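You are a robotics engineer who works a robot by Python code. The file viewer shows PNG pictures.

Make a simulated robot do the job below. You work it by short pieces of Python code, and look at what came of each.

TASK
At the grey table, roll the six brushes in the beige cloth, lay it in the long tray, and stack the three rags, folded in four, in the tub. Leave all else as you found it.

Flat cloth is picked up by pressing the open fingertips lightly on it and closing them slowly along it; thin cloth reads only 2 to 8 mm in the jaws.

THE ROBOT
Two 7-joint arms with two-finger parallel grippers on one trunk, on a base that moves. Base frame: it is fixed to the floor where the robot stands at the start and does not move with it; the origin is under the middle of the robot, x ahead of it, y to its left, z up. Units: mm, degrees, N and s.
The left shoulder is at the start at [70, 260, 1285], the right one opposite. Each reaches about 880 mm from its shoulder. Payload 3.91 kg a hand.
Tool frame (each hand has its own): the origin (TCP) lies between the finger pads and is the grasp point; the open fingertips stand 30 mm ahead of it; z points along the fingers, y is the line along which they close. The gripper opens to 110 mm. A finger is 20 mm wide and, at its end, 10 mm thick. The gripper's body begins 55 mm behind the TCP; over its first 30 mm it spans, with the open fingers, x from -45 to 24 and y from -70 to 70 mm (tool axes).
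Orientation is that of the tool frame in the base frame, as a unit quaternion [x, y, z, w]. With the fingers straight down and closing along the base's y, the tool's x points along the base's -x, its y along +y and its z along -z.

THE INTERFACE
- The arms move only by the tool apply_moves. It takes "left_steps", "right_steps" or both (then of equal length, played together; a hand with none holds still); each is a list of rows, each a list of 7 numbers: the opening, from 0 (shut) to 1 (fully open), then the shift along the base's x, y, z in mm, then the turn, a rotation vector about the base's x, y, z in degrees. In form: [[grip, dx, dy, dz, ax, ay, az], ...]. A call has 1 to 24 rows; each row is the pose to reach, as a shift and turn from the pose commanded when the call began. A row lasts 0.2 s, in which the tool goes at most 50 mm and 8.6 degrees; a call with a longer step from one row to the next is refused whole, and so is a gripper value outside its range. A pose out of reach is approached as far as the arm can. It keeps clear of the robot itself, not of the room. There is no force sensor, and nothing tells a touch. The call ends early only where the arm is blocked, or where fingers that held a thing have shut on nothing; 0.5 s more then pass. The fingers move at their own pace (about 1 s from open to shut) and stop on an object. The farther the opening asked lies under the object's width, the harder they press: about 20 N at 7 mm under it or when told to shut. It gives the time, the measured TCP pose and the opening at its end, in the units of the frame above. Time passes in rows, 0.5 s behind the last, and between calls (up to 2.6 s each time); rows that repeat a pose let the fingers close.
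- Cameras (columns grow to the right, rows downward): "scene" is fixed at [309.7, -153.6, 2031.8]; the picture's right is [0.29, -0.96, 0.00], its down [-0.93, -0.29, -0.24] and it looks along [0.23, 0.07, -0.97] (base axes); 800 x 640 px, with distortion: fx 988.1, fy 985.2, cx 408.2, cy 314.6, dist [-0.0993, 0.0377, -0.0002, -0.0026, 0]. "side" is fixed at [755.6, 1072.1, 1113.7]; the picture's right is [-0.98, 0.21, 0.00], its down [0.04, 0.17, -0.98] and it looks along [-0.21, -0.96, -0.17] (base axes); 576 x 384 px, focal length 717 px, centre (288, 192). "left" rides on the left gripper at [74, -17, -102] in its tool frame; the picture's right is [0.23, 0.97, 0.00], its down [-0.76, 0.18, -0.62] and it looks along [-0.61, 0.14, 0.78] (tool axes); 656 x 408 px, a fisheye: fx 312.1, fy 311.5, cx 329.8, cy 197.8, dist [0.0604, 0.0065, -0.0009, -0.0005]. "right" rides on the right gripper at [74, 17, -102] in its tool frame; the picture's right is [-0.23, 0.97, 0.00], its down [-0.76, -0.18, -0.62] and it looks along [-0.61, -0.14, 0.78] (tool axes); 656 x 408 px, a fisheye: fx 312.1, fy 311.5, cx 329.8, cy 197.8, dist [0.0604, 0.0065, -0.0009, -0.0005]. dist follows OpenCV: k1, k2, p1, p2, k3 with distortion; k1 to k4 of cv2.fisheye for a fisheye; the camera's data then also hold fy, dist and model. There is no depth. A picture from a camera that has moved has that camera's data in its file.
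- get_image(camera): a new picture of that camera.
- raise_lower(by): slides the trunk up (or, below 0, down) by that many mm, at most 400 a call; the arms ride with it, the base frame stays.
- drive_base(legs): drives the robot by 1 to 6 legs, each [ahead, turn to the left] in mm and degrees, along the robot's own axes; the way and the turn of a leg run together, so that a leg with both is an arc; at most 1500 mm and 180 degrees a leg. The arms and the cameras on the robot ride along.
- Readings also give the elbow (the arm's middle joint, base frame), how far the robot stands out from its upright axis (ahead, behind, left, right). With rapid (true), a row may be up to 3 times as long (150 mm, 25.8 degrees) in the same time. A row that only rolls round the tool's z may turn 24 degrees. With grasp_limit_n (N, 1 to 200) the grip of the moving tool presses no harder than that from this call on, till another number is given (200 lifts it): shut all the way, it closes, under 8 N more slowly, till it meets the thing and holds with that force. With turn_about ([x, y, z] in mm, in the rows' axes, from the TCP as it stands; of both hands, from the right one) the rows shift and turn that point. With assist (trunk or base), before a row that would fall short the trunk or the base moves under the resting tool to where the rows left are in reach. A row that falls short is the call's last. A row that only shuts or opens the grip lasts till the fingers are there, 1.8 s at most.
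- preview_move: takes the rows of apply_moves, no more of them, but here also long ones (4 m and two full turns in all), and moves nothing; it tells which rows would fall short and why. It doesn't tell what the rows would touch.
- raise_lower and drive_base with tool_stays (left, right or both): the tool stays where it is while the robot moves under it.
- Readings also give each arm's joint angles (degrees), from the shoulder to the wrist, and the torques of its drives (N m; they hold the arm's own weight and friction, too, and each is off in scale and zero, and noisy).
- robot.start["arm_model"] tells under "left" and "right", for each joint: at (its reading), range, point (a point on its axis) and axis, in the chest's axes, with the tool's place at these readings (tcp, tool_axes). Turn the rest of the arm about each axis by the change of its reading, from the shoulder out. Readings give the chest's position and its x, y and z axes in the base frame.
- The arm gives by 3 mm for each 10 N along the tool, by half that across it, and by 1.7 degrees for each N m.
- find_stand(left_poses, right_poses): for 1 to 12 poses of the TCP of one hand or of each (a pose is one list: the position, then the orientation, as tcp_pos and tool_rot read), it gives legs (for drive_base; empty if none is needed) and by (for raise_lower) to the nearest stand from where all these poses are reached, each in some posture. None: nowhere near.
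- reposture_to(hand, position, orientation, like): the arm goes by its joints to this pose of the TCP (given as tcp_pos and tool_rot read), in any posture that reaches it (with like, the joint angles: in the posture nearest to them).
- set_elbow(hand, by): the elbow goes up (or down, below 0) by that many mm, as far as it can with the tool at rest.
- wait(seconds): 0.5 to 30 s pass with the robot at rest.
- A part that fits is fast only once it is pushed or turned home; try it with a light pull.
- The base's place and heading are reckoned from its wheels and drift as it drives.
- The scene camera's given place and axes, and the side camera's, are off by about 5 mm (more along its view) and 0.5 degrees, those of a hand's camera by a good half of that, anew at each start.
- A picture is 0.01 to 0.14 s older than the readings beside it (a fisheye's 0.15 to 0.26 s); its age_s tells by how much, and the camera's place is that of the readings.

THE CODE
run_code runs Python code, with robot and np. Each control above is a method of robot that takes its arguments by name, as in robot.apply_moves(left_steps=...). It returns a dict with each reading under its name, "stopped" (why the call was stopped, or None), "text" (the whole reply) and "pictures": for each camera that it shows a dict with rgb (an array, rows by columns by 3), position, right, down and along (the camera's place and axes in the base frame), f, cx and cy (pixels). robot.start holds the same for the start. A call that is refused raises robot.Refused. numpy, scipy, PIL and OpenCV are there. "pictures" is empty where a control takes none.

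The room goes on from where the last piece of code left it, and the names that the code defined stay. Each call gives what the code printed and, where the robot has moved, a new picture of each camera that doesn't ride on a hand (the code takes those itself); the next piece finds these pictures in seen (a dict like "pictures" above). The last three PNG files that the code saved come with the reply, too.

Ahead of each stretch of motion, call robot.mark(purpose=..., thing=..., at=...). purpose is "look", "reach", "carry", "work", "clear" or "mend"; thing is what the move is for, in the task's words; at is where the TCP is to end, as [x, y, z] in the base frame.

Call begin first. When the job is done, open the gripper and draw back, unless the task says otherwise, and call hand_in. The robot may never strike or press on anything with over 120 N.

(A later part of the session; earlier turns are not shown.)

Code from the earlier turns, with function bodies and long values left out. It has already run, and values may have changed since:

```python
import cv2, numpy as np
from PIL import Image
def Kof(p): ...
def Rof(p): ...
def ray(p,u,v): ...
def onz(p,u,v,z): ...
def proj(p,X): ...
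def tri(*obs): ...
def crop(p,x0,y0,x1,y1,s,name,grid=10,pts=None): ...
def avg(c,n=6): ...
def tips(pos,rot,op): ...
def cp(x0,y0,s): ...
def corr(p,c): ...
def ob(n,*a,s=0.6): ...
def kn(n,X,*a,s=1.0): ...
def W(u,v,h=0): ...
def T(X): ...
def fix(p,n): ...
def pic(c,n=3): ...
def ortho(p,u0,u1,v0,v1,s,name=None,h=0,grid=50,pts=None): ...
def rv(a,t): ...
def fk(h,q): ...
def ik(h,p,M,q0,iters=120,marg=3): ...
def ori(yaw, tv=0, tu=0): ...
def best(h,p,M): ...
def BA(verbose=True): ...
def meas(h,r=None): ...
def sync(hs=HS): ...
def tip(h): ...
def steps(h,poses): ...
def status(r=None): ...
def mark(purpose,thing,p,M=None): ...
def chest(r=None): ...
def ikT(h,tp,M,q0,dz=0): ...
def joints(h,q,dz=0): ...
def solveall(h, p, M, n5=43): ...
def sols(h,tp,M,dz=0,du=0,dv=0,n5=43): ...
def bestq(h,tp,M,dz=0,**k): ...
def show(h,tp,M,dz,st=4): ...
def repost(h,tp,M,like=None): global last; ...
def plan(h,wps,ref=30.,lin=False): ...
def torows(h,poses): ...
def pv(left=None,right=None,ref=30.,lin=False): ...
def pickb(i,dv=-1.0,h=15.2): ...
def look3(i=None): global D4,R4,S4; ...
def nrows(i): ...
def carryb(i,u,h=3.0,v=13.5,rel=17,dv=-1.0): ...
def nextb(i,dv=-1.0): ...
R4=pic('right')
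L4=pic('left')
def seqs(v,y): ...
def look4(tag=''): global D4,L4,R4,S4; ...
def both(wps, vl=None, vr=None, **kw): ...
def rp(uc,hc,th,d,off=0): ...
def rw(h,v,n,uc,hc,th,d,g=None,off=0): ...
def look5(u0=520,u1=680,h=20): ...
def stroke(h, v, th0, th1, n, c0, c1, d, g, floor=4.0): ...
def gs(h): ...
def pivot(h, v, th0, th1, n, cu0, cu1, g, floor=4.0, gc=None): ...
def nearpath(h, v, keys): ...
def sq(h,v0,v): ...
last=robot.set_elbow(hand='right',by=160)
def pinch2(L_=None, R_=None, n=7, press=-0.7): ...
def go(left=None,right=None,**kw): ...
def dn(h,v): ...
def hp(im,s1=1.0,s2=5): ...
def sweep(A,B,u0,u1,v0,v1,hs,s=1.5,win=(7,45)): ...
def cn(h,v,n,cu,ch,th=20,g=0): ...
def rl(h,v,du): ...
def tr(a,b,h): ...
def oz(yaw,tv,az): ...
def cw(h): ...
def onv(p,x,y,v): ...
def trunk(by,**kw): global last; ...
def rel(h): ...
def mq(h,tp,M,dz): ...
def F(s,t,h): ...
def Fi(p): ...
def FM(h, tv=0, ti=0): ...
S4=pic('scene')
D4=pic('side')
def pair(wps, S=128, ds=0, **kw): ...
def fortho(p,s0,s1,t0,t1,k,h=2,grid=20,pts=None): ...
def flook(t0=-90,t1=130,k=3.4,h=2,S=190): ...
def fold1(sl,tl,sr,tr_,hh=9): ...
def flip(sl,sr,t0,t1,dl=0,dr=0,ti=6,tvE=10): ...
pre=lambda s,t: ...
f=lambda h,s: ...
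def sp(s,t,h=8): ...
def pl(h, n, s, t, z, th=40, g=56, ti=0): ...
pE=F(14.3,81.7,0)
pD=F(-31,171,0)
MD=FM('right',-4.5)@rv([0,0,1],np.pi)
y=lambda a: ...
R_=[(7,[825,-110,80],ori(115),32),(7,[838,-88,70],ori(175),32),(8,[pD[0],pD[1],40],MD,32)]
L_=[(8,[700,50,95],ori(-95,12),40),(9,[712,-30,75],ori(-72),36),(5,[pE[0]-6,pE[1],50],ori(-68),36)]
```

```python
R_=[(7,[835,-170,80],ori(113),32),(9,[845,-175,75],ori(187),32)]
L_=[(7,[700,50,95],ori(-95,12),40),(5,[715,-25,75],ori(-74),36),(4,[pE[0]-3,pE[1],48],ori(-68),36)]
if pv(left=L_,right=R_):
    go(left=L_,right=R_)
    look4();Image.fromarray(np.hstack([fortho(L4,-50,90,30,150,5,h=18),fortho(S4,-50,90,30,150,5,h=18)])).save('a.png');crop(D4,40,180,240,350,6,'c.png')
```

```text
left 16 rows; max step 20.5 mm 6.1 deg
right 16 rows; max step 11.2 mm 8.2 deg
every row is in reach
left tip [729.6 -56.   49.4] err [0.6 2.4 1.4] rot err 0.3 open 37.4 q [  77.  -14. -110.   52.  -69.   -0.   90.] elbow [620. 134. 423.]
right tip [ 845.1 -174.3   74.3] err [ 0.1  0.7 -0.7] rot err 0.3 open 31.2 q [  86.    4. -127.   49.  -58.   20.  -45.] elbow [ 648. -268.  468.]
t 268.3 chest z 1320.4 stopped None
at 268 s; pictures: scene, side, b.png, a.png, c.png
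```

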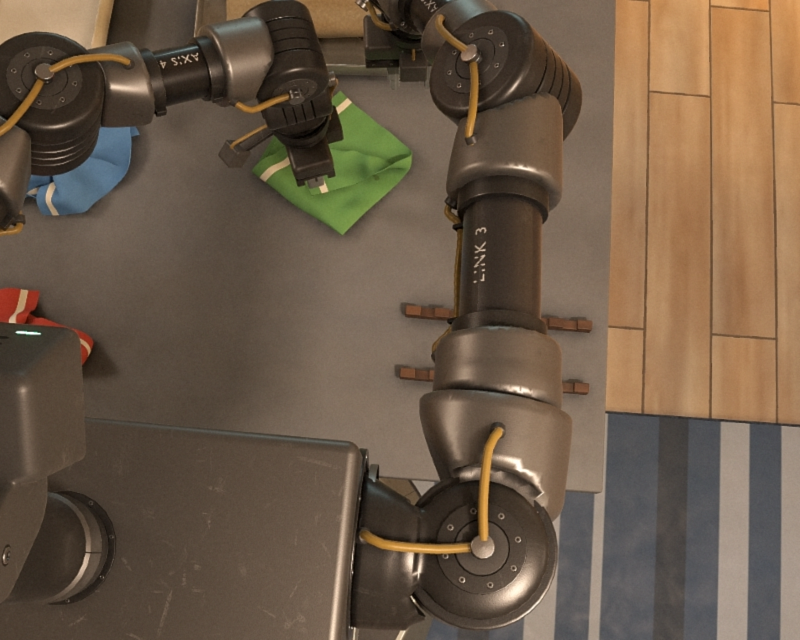

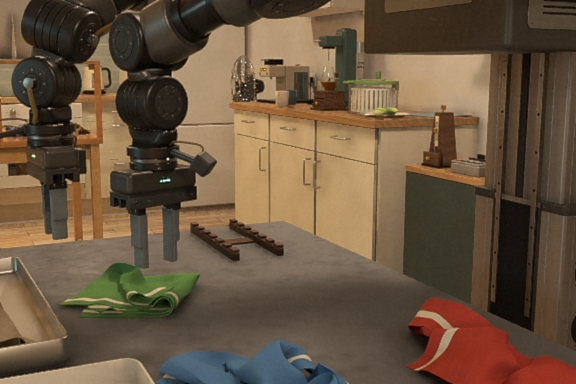

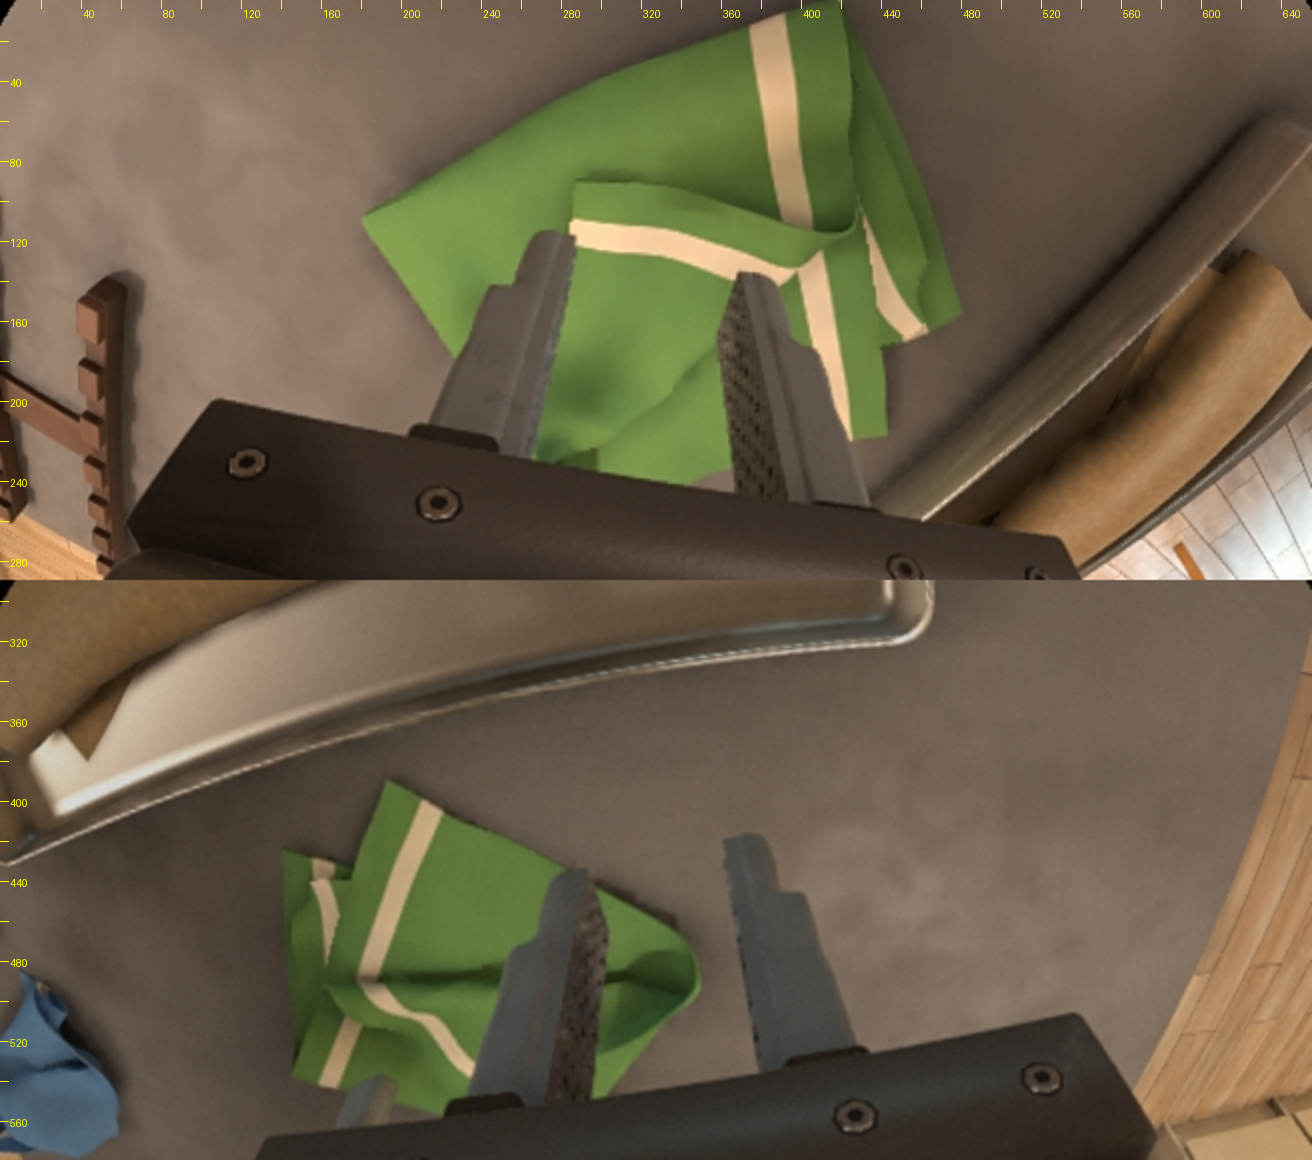

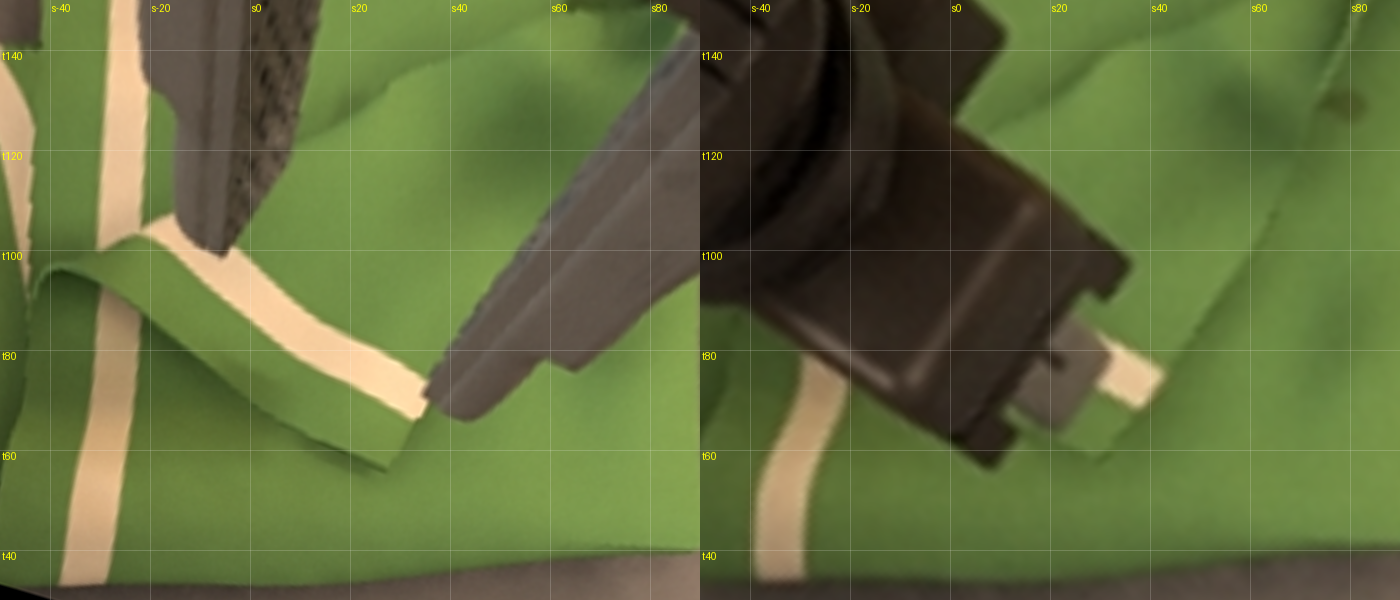

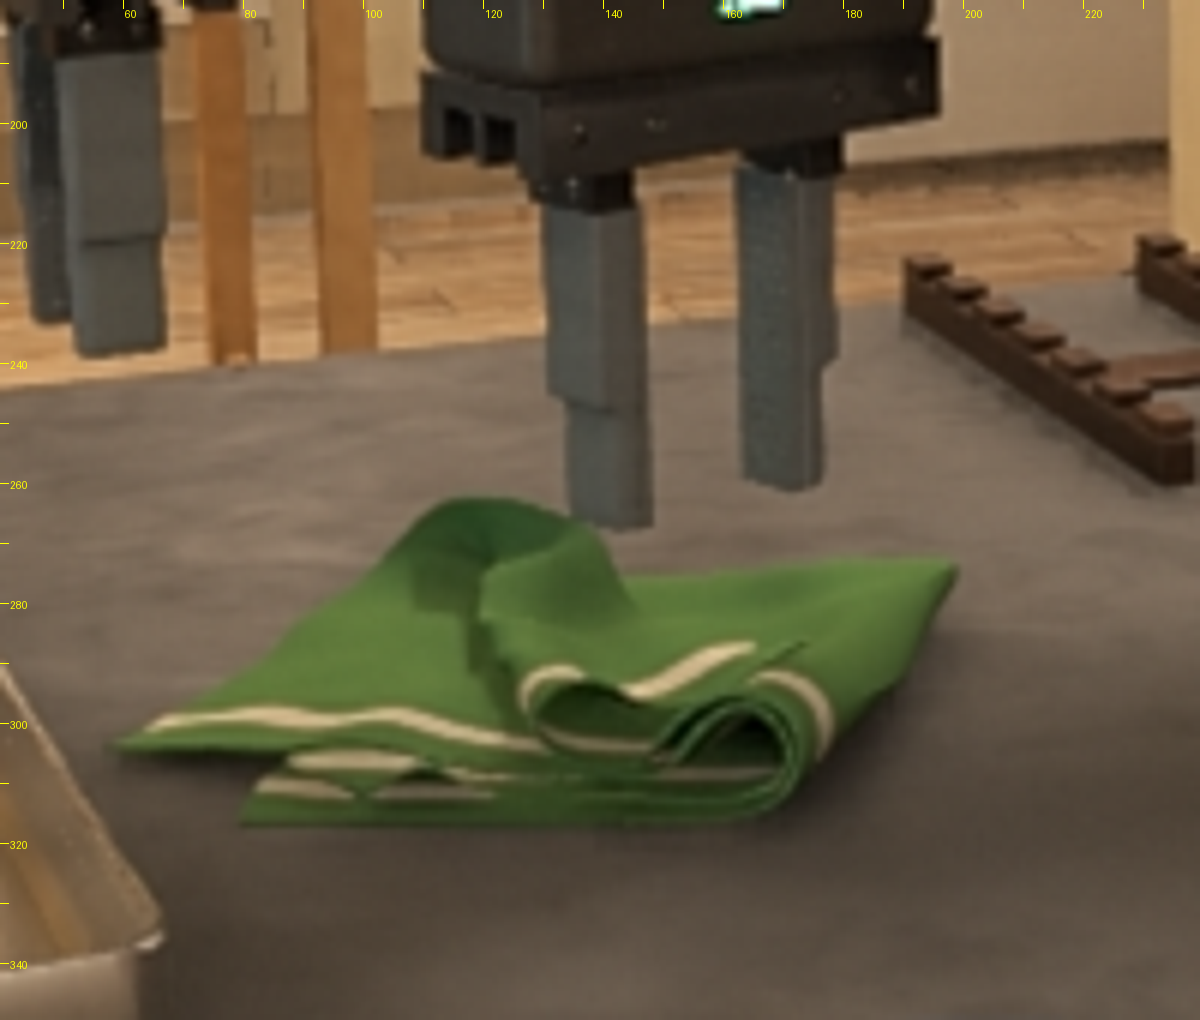

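```python
p=np.array(F(14.5,80,4.4))+[-0.5,-2,0]
go(left=[(4,p,None,37),(1,)])
go(left=[(5,p+[3,1,0],None,17)],lin=True)
look4();crop(L4,220,40,460,240,5,'a.png');crop(D4,80,220,220,340,8,'c.png')
```

```text
left tip [730.5 -57.8   6.2] err [0.6 1.8 1.8] rot err 0.2 open 36.3 q [  72.  -17. -113.   42.  -66.    1.   85.] elbow [603. 114. 394.]
right tip [ 845.1 -174.3   74.4] err [ 0.1  0.7 -0.6] rot err 0.3 open 31.2 q [  86.    4. -127.   49.  -58.   20.  -45.] elbow [ 648. -268.  468.]
t 269.9 chest z 1320.4 stopped None
left tip [733.2 -56.6   6.6] err [0.3 2.  2.2] rot err 0.2 open 15.6 q [  72.  -18. -114.   41.  -65.    2.   84.] elbow [603. 113. 394.]
right tip [ 845.2 -174.4   74.5] err [ 0.2  0.6 -0.5] rot err 0.3 open 31.2 q [  86.    4. -127.   49.  -58.   20.  -45.] elbow [ 648. -268.  468.]
t 272.3 chest z 1320.4 stopped None
at 272 s; pictures: scene, side, b.png, a.png, c.png
```

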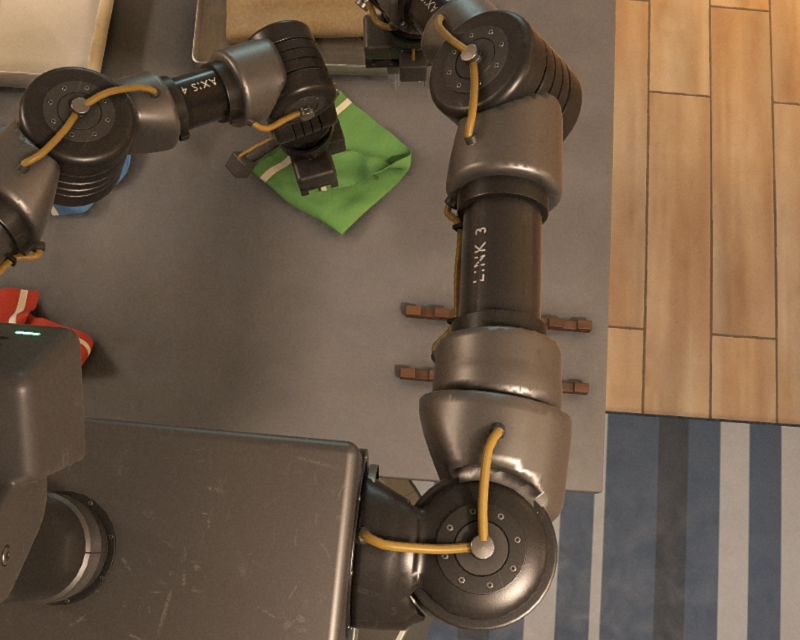

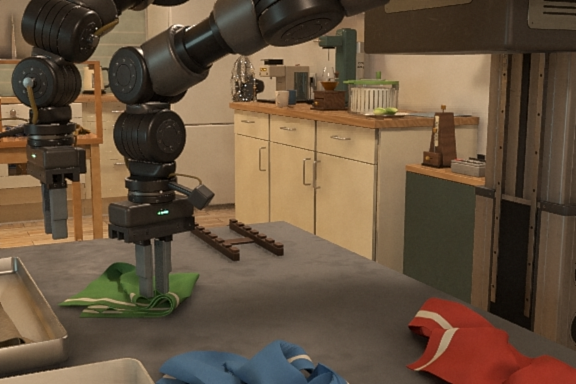

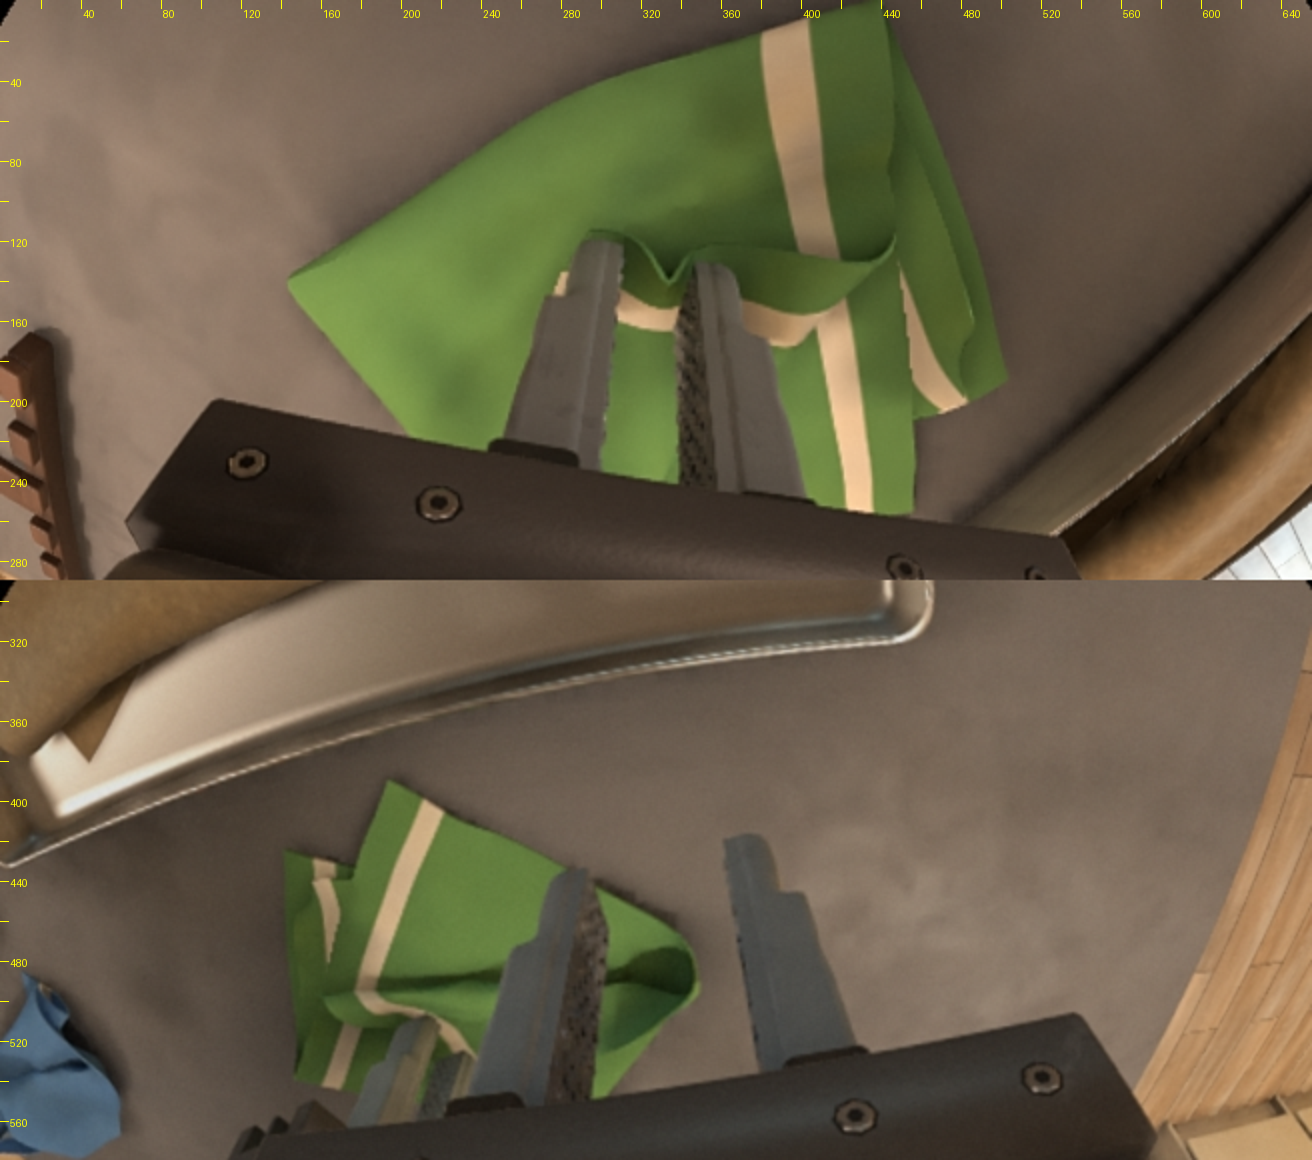

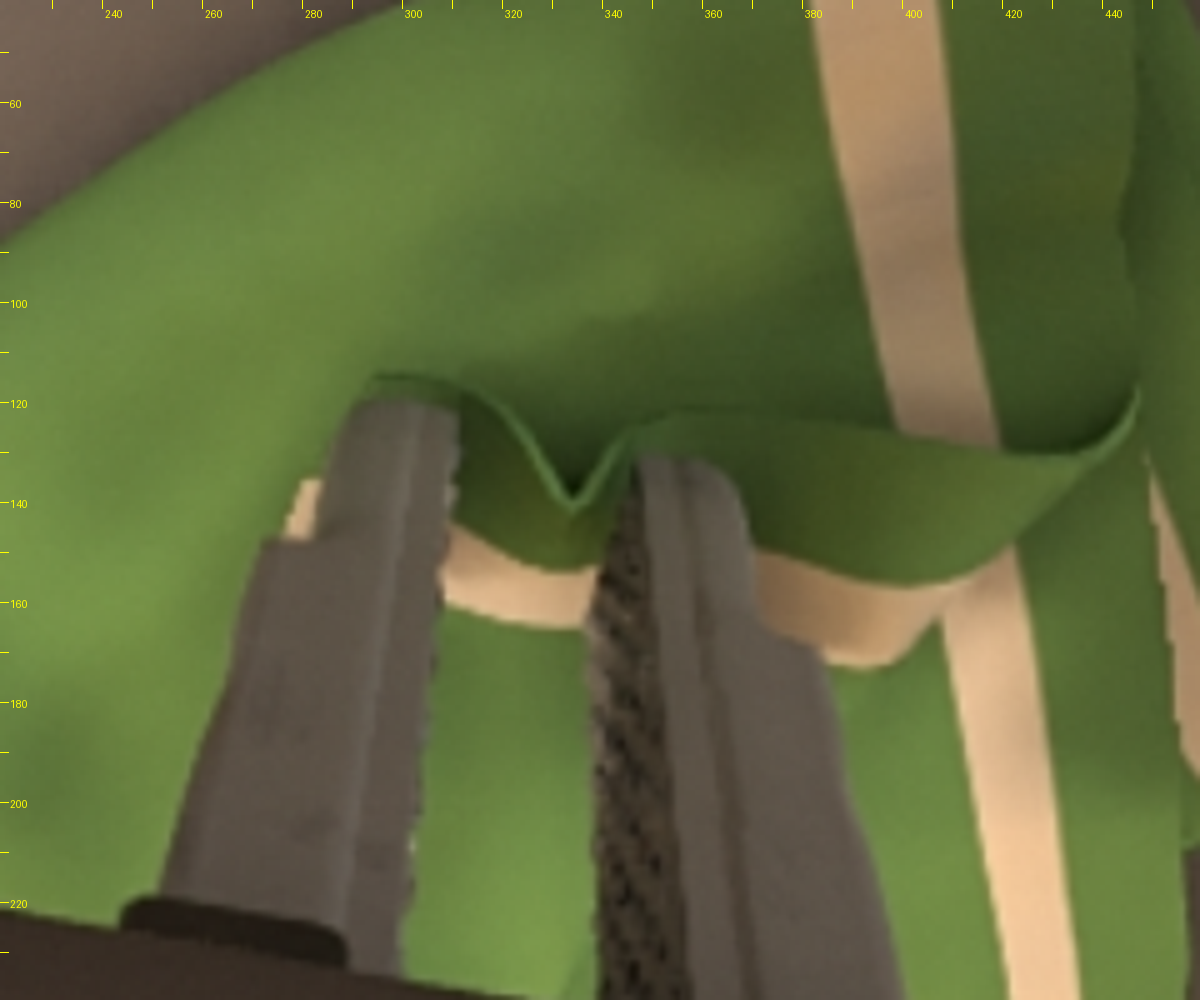

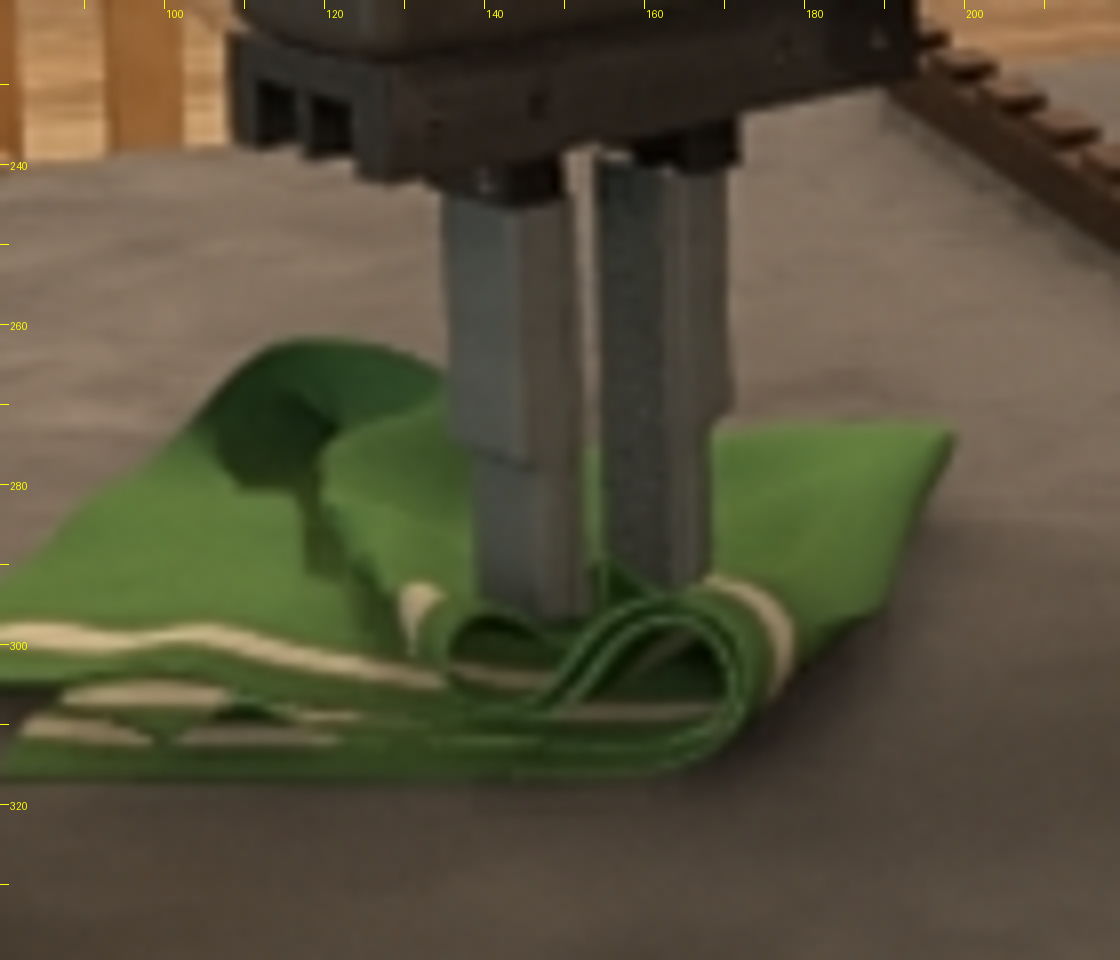

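```python
p2=p+[4,1.5,0]
go(left=[(3,p2,None,0),(2,)],lin=True)
if last['left_opening']>1:
    L_=[(3,p2+[-6,0,28],None,0),(6,[655,-45,70],ori(-72),0)]
    R_=[(3,[845,-160,72],ori(205),32),(6,[pD[0]+2,pD[1]-4,42],MD,32)]
    if pv(left=L_,right=R_): go(left=L_,right=R_)
look4();Image.fromarray(np.hstack([fortho(R4,-110,50,90,230,4,h=4),fortho(S4,-110,50,90,230,4,h=4)])).save('a.png');crop(D4,40,180,280,350,5,'c.png')
```

```text
left tip [734.1 -56.8   6.2] err [0.2 1.3 1.8] rot err 0.2 open 2.0 q [  72.  -18. -114.   40.  -65.    2.   84.] elbow [602. 112. 393.]
right tip [ 845.1 -174.3   74.5] err [ 0.1  0.7 -0.5] rot err 0.3 open 31.2 q [  86.    4. -127.   49.  -58.   20.  -45.] elbow [ 648. -268.  468.]
t 274.6 chest z 1320.4 stopped None
left 9 rows; max step 19.0 mm 0.7 deg
right 9 rows; max step 20.9 mm 6.0 deg
every row is in reach
left tip [655.8 -43.8  71.4] err [0.8 1.2 1.4] rot err 0.1 open 2.0 q [  96.  -17. -136.   86.  -42.    8.  122.] elbow [629. 126. 527.]
right tip [833.4 -75.7  41.1] err [ 0.1 -0.9 -0.9] rot err 0.1 open 31.2 q [  79.  -13. -140.   27.  -52.   38.  -88.] elbow [ 623. -161.  419.]
t 277.9 chest z 1320.0 stopped None
at 278 s; pictures: scene, side, b.png, a.png, c.png
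```

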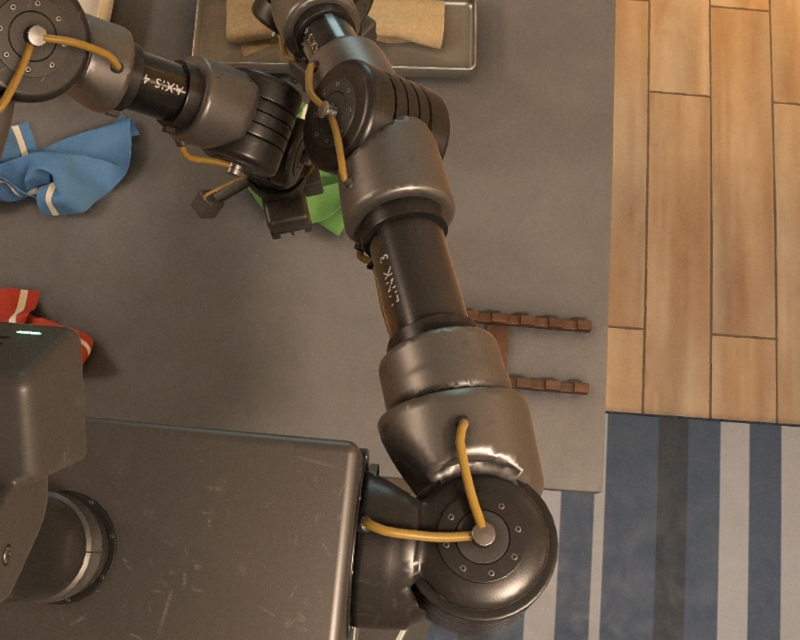

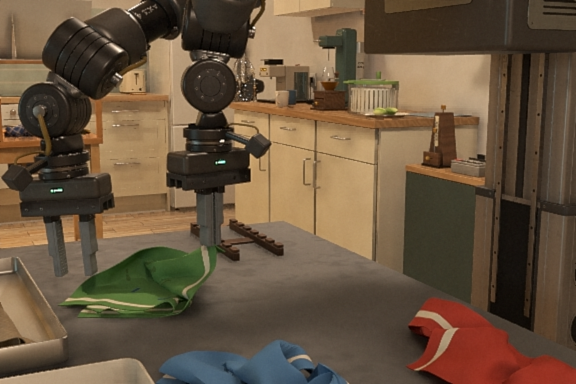

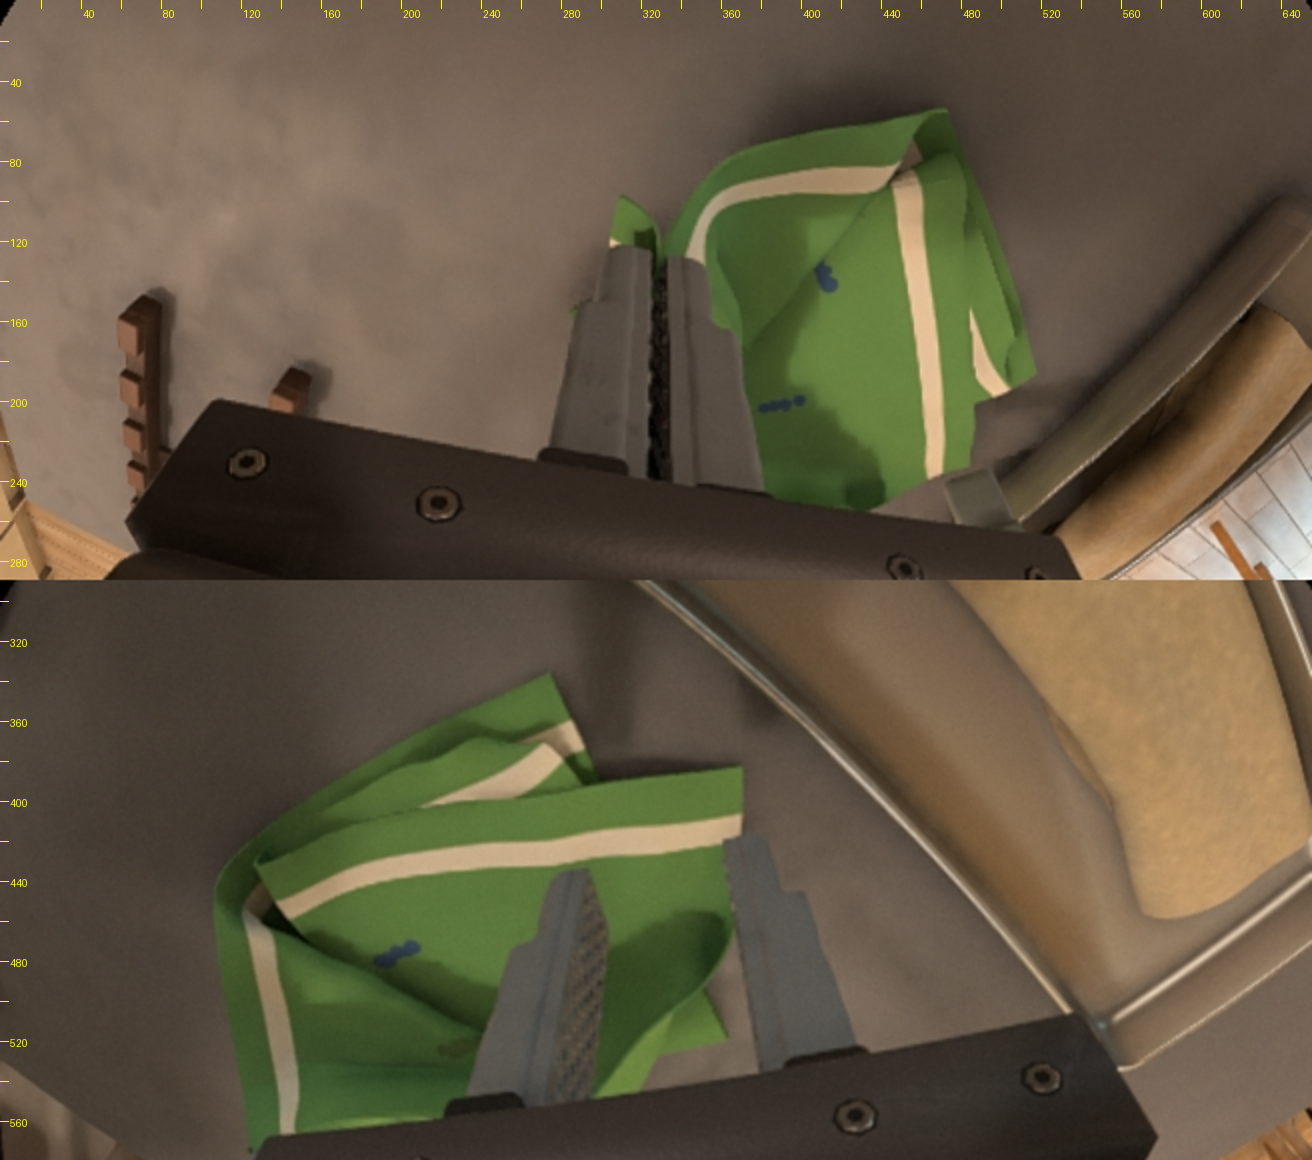

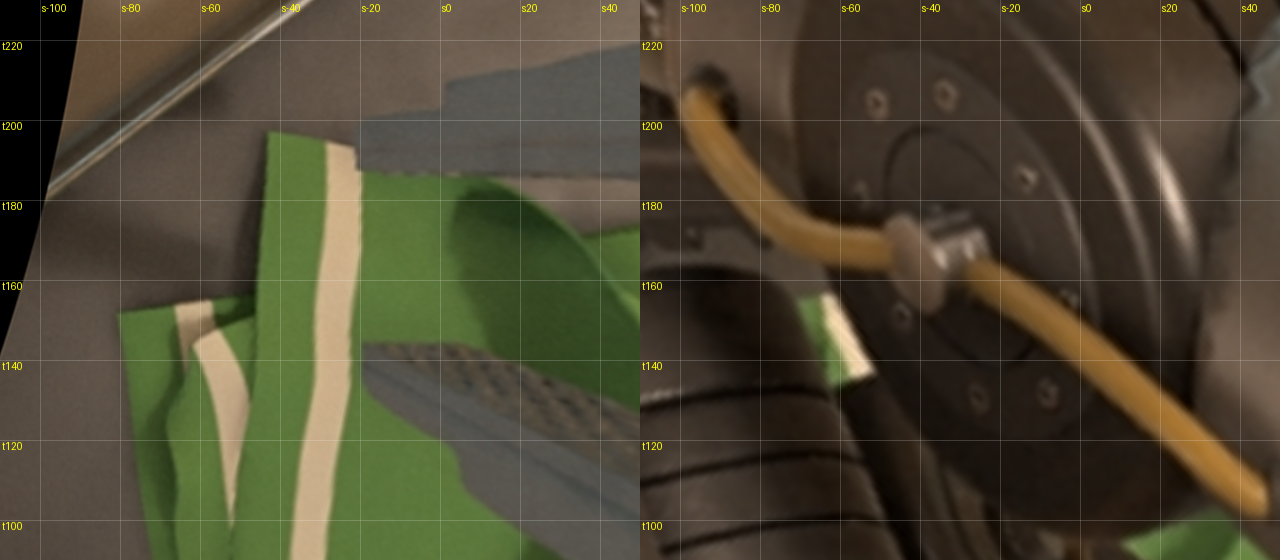

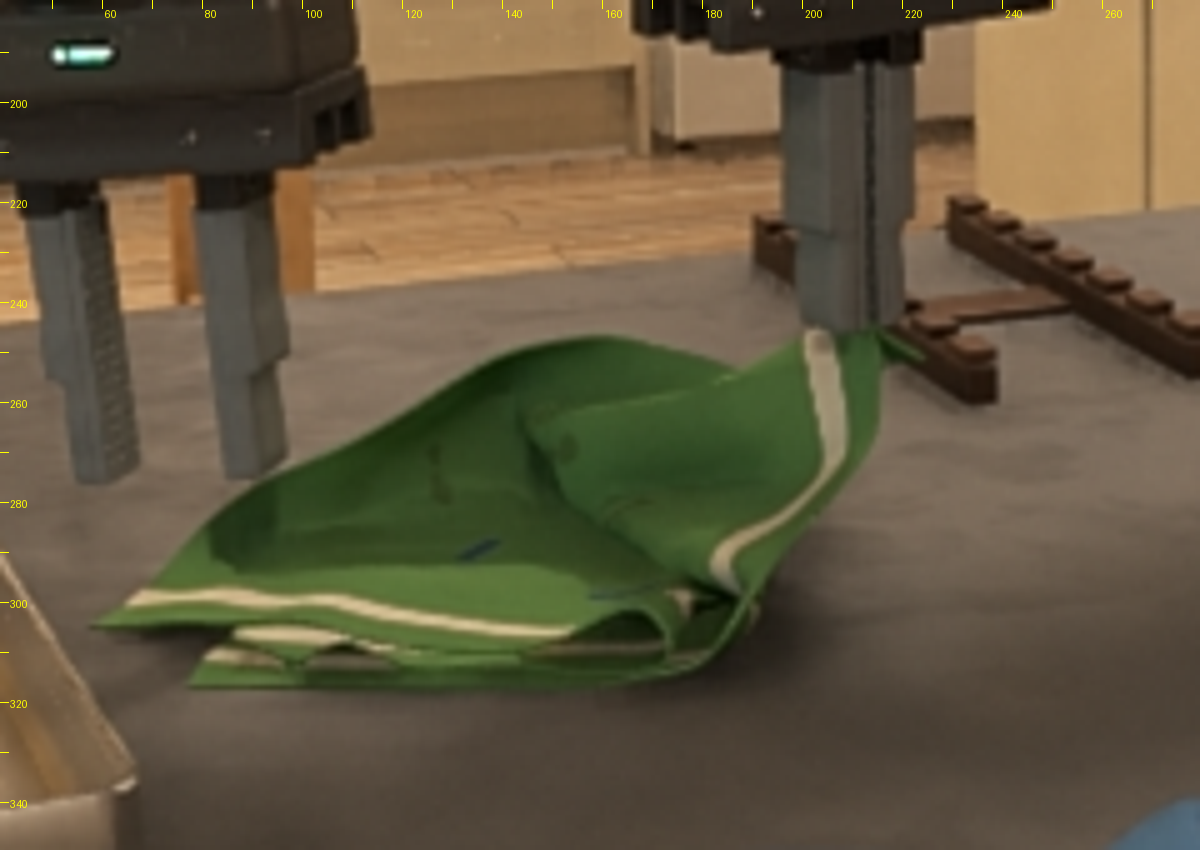

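```python
q=F(-30,172,0.8);q2=F(-30,163,1.1)
if pv(right=[(4,q,None,32),(7,q2,None,0)]):
    go(right=[(4,q,None,32),(1,)])
    go(right=[(7,q2,None,0),(2,)],lin=True)
look4();crop(R4,200,40,460,240,5,'a.png');crop(D4,30,220,190,340,7,'c.png')
```

```text
right 11 rows; max step 14.4 mm 0.0 deg
right hand would fall short: row 1, 2, 3, 4, 5, 6, 7, 8, 9, 10, 11 (row 1: the arm would meet the other arm; short by 14.0 mm and 0.0 degrees; another posture of the arm reaches the last pose; with assist the robot looks for a place from which the rows are in reach)
at 278 s; pictures: scene, side, b.png, a.png, c.png
```

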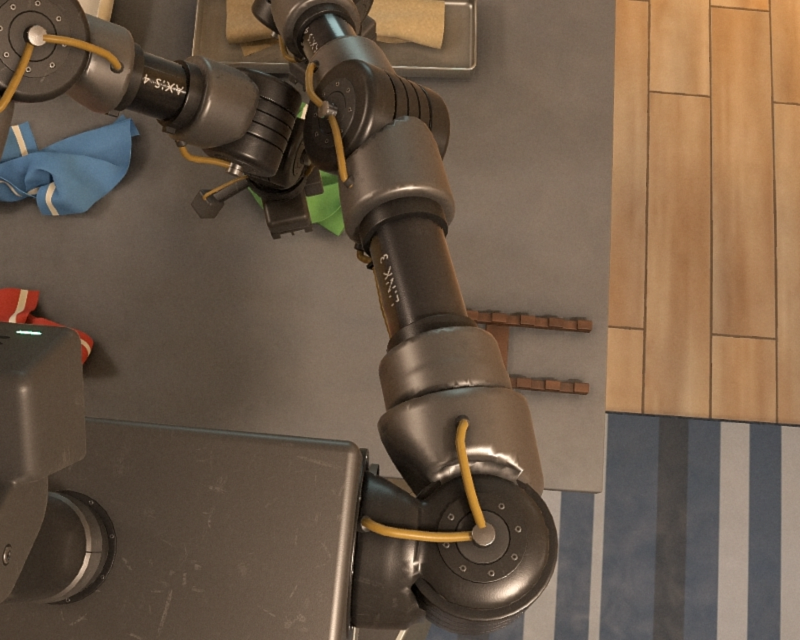

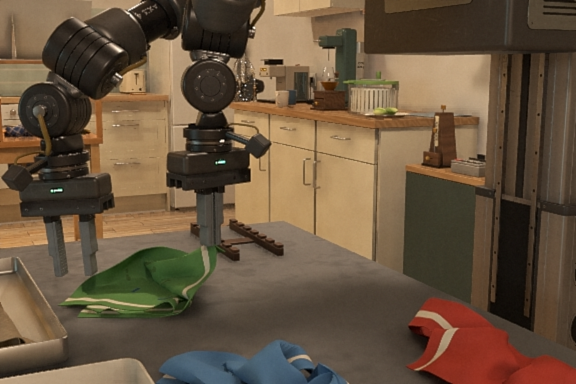

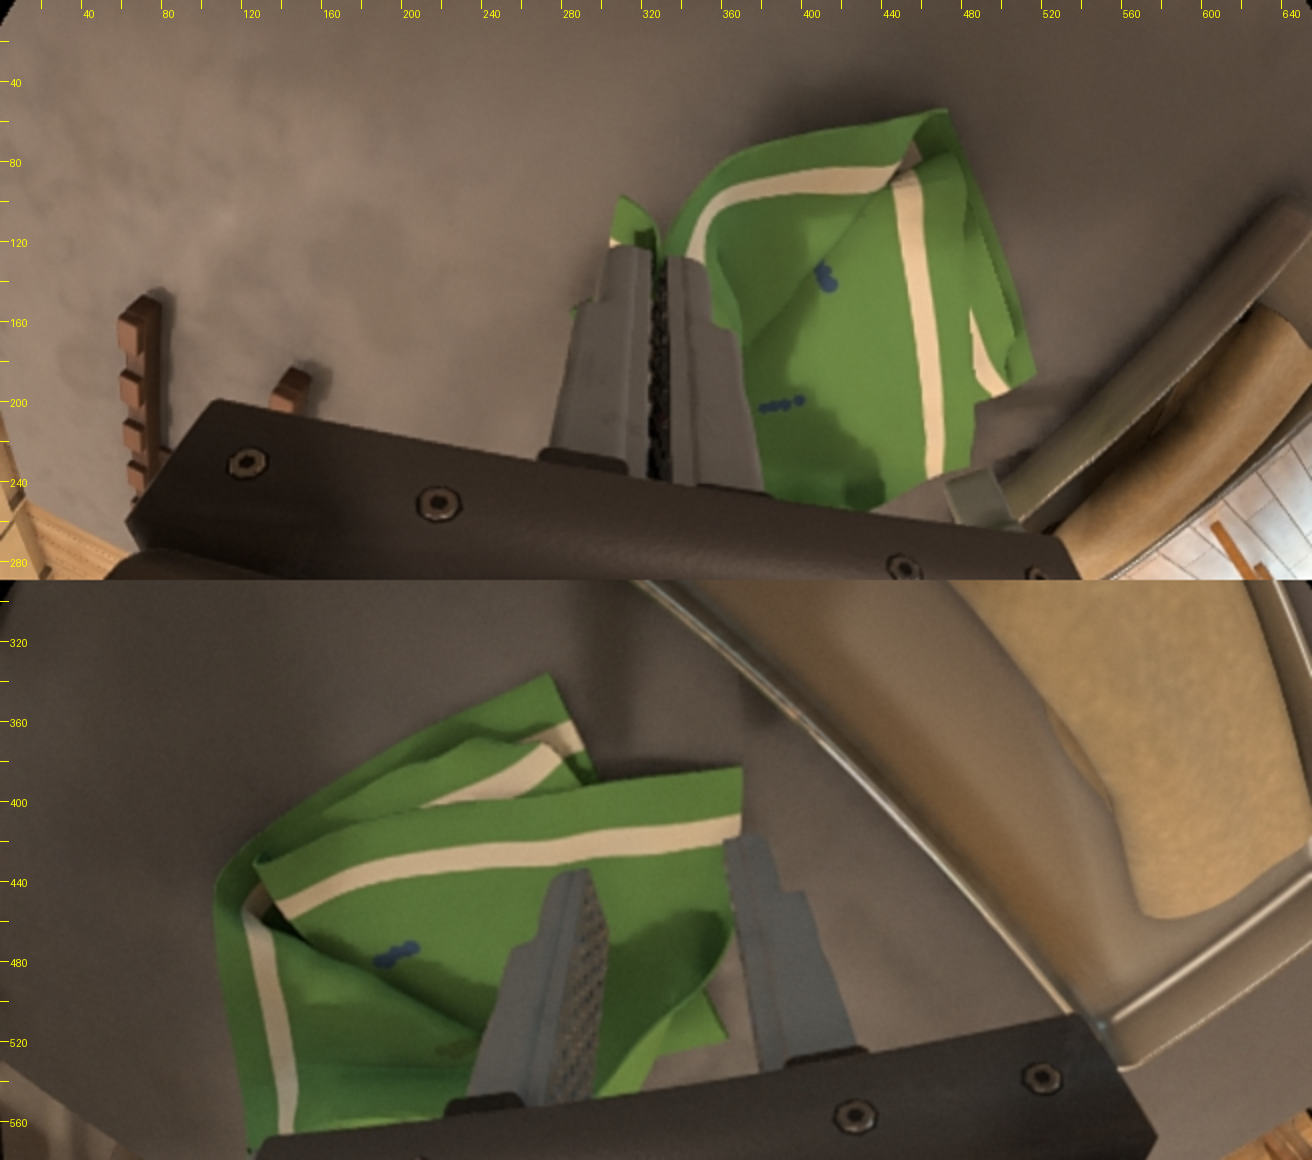

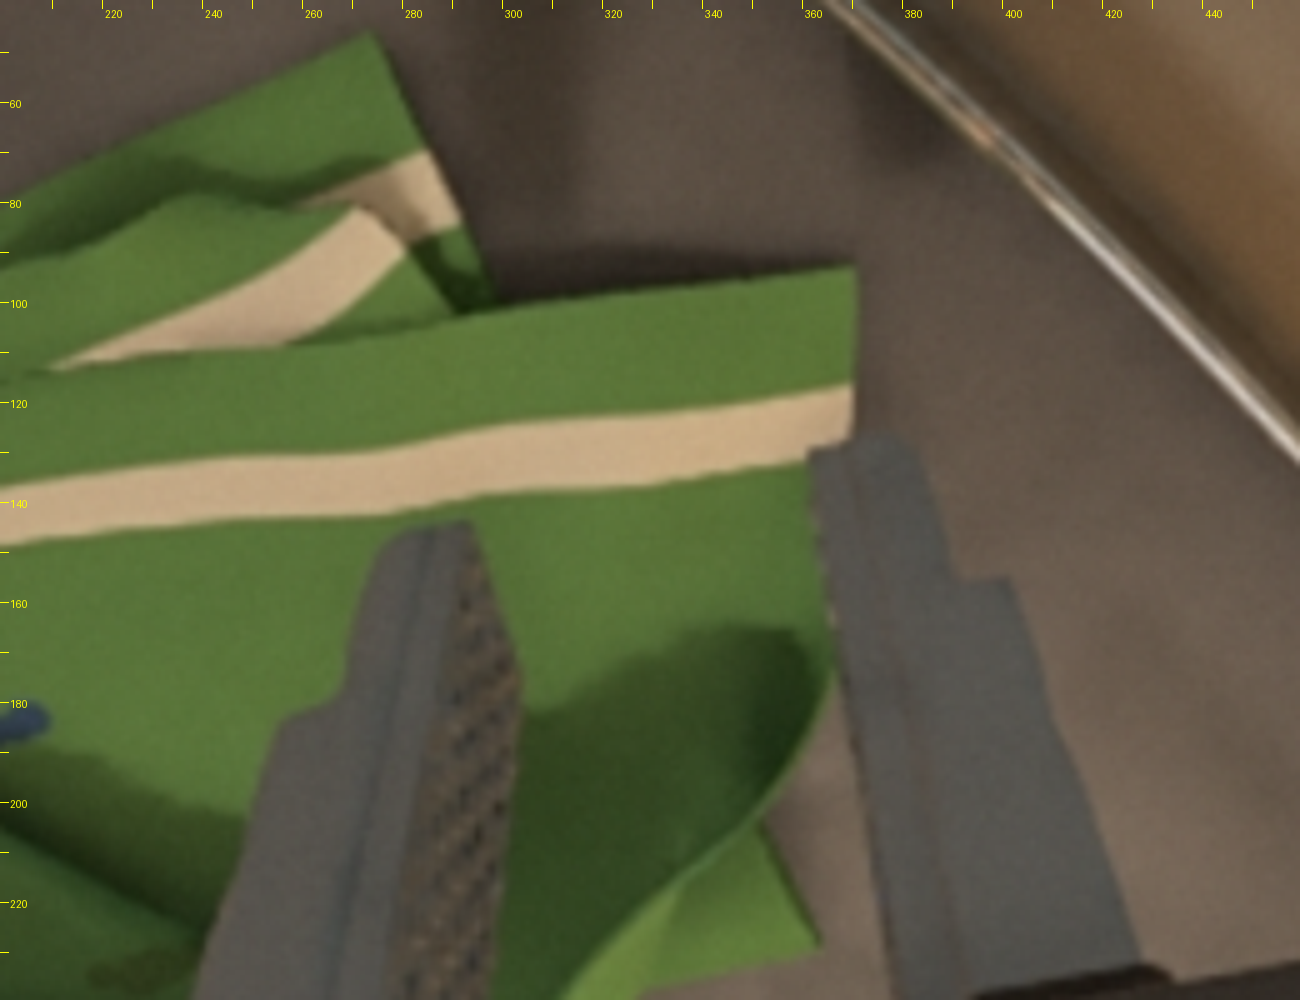

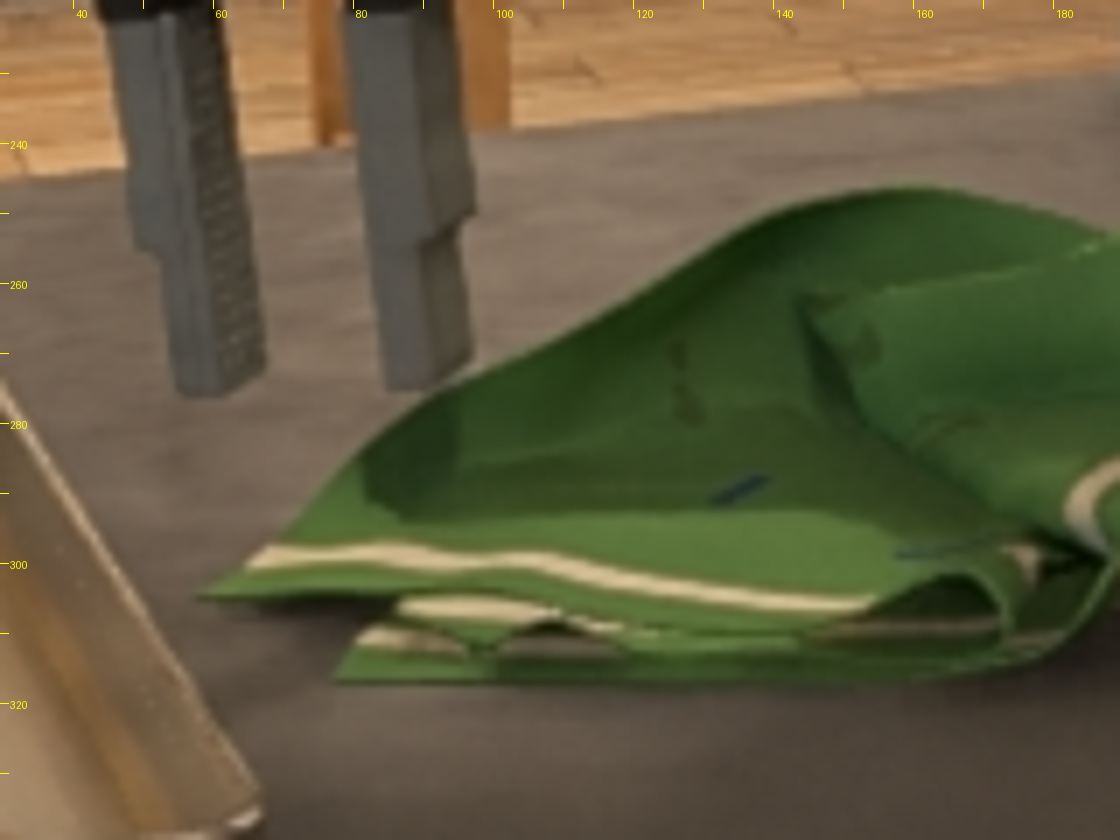

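```python
L_=[(4,[657,-30,62],ori(-76,0,-18),0)]
R_=[(3,),(4,q,None,32),(1,)]
if pv(left=L_,right=R_+[(7,q2,None,0)]):
    go(left=L_,right=R_)
    look4();crop(R4,200,40,460,240,5,'c.png')
    go(right=[(7,q2,None,0),(2,)],lin=True)
R4=pic('right');crop(R4,200,40,460,240,5,'a.png')
```

```text
left 15 rows; max step 6.6 mm 4.6 deg
right 15 rows; max step 14.2 mm 0.0 deg
right hand would fall short: row 6, 7, 8, 9, 10, 11, 12, 13, 14 (row 6: joint 3 at its end (1 is at the shoulder); short by 8.0 mm and 0.0 degrees; another posture of the arm reaches the last pose; with assist the robot looks for a place from which the rows are in reach)
at 278 s; pictures: scene, side, a.png
```

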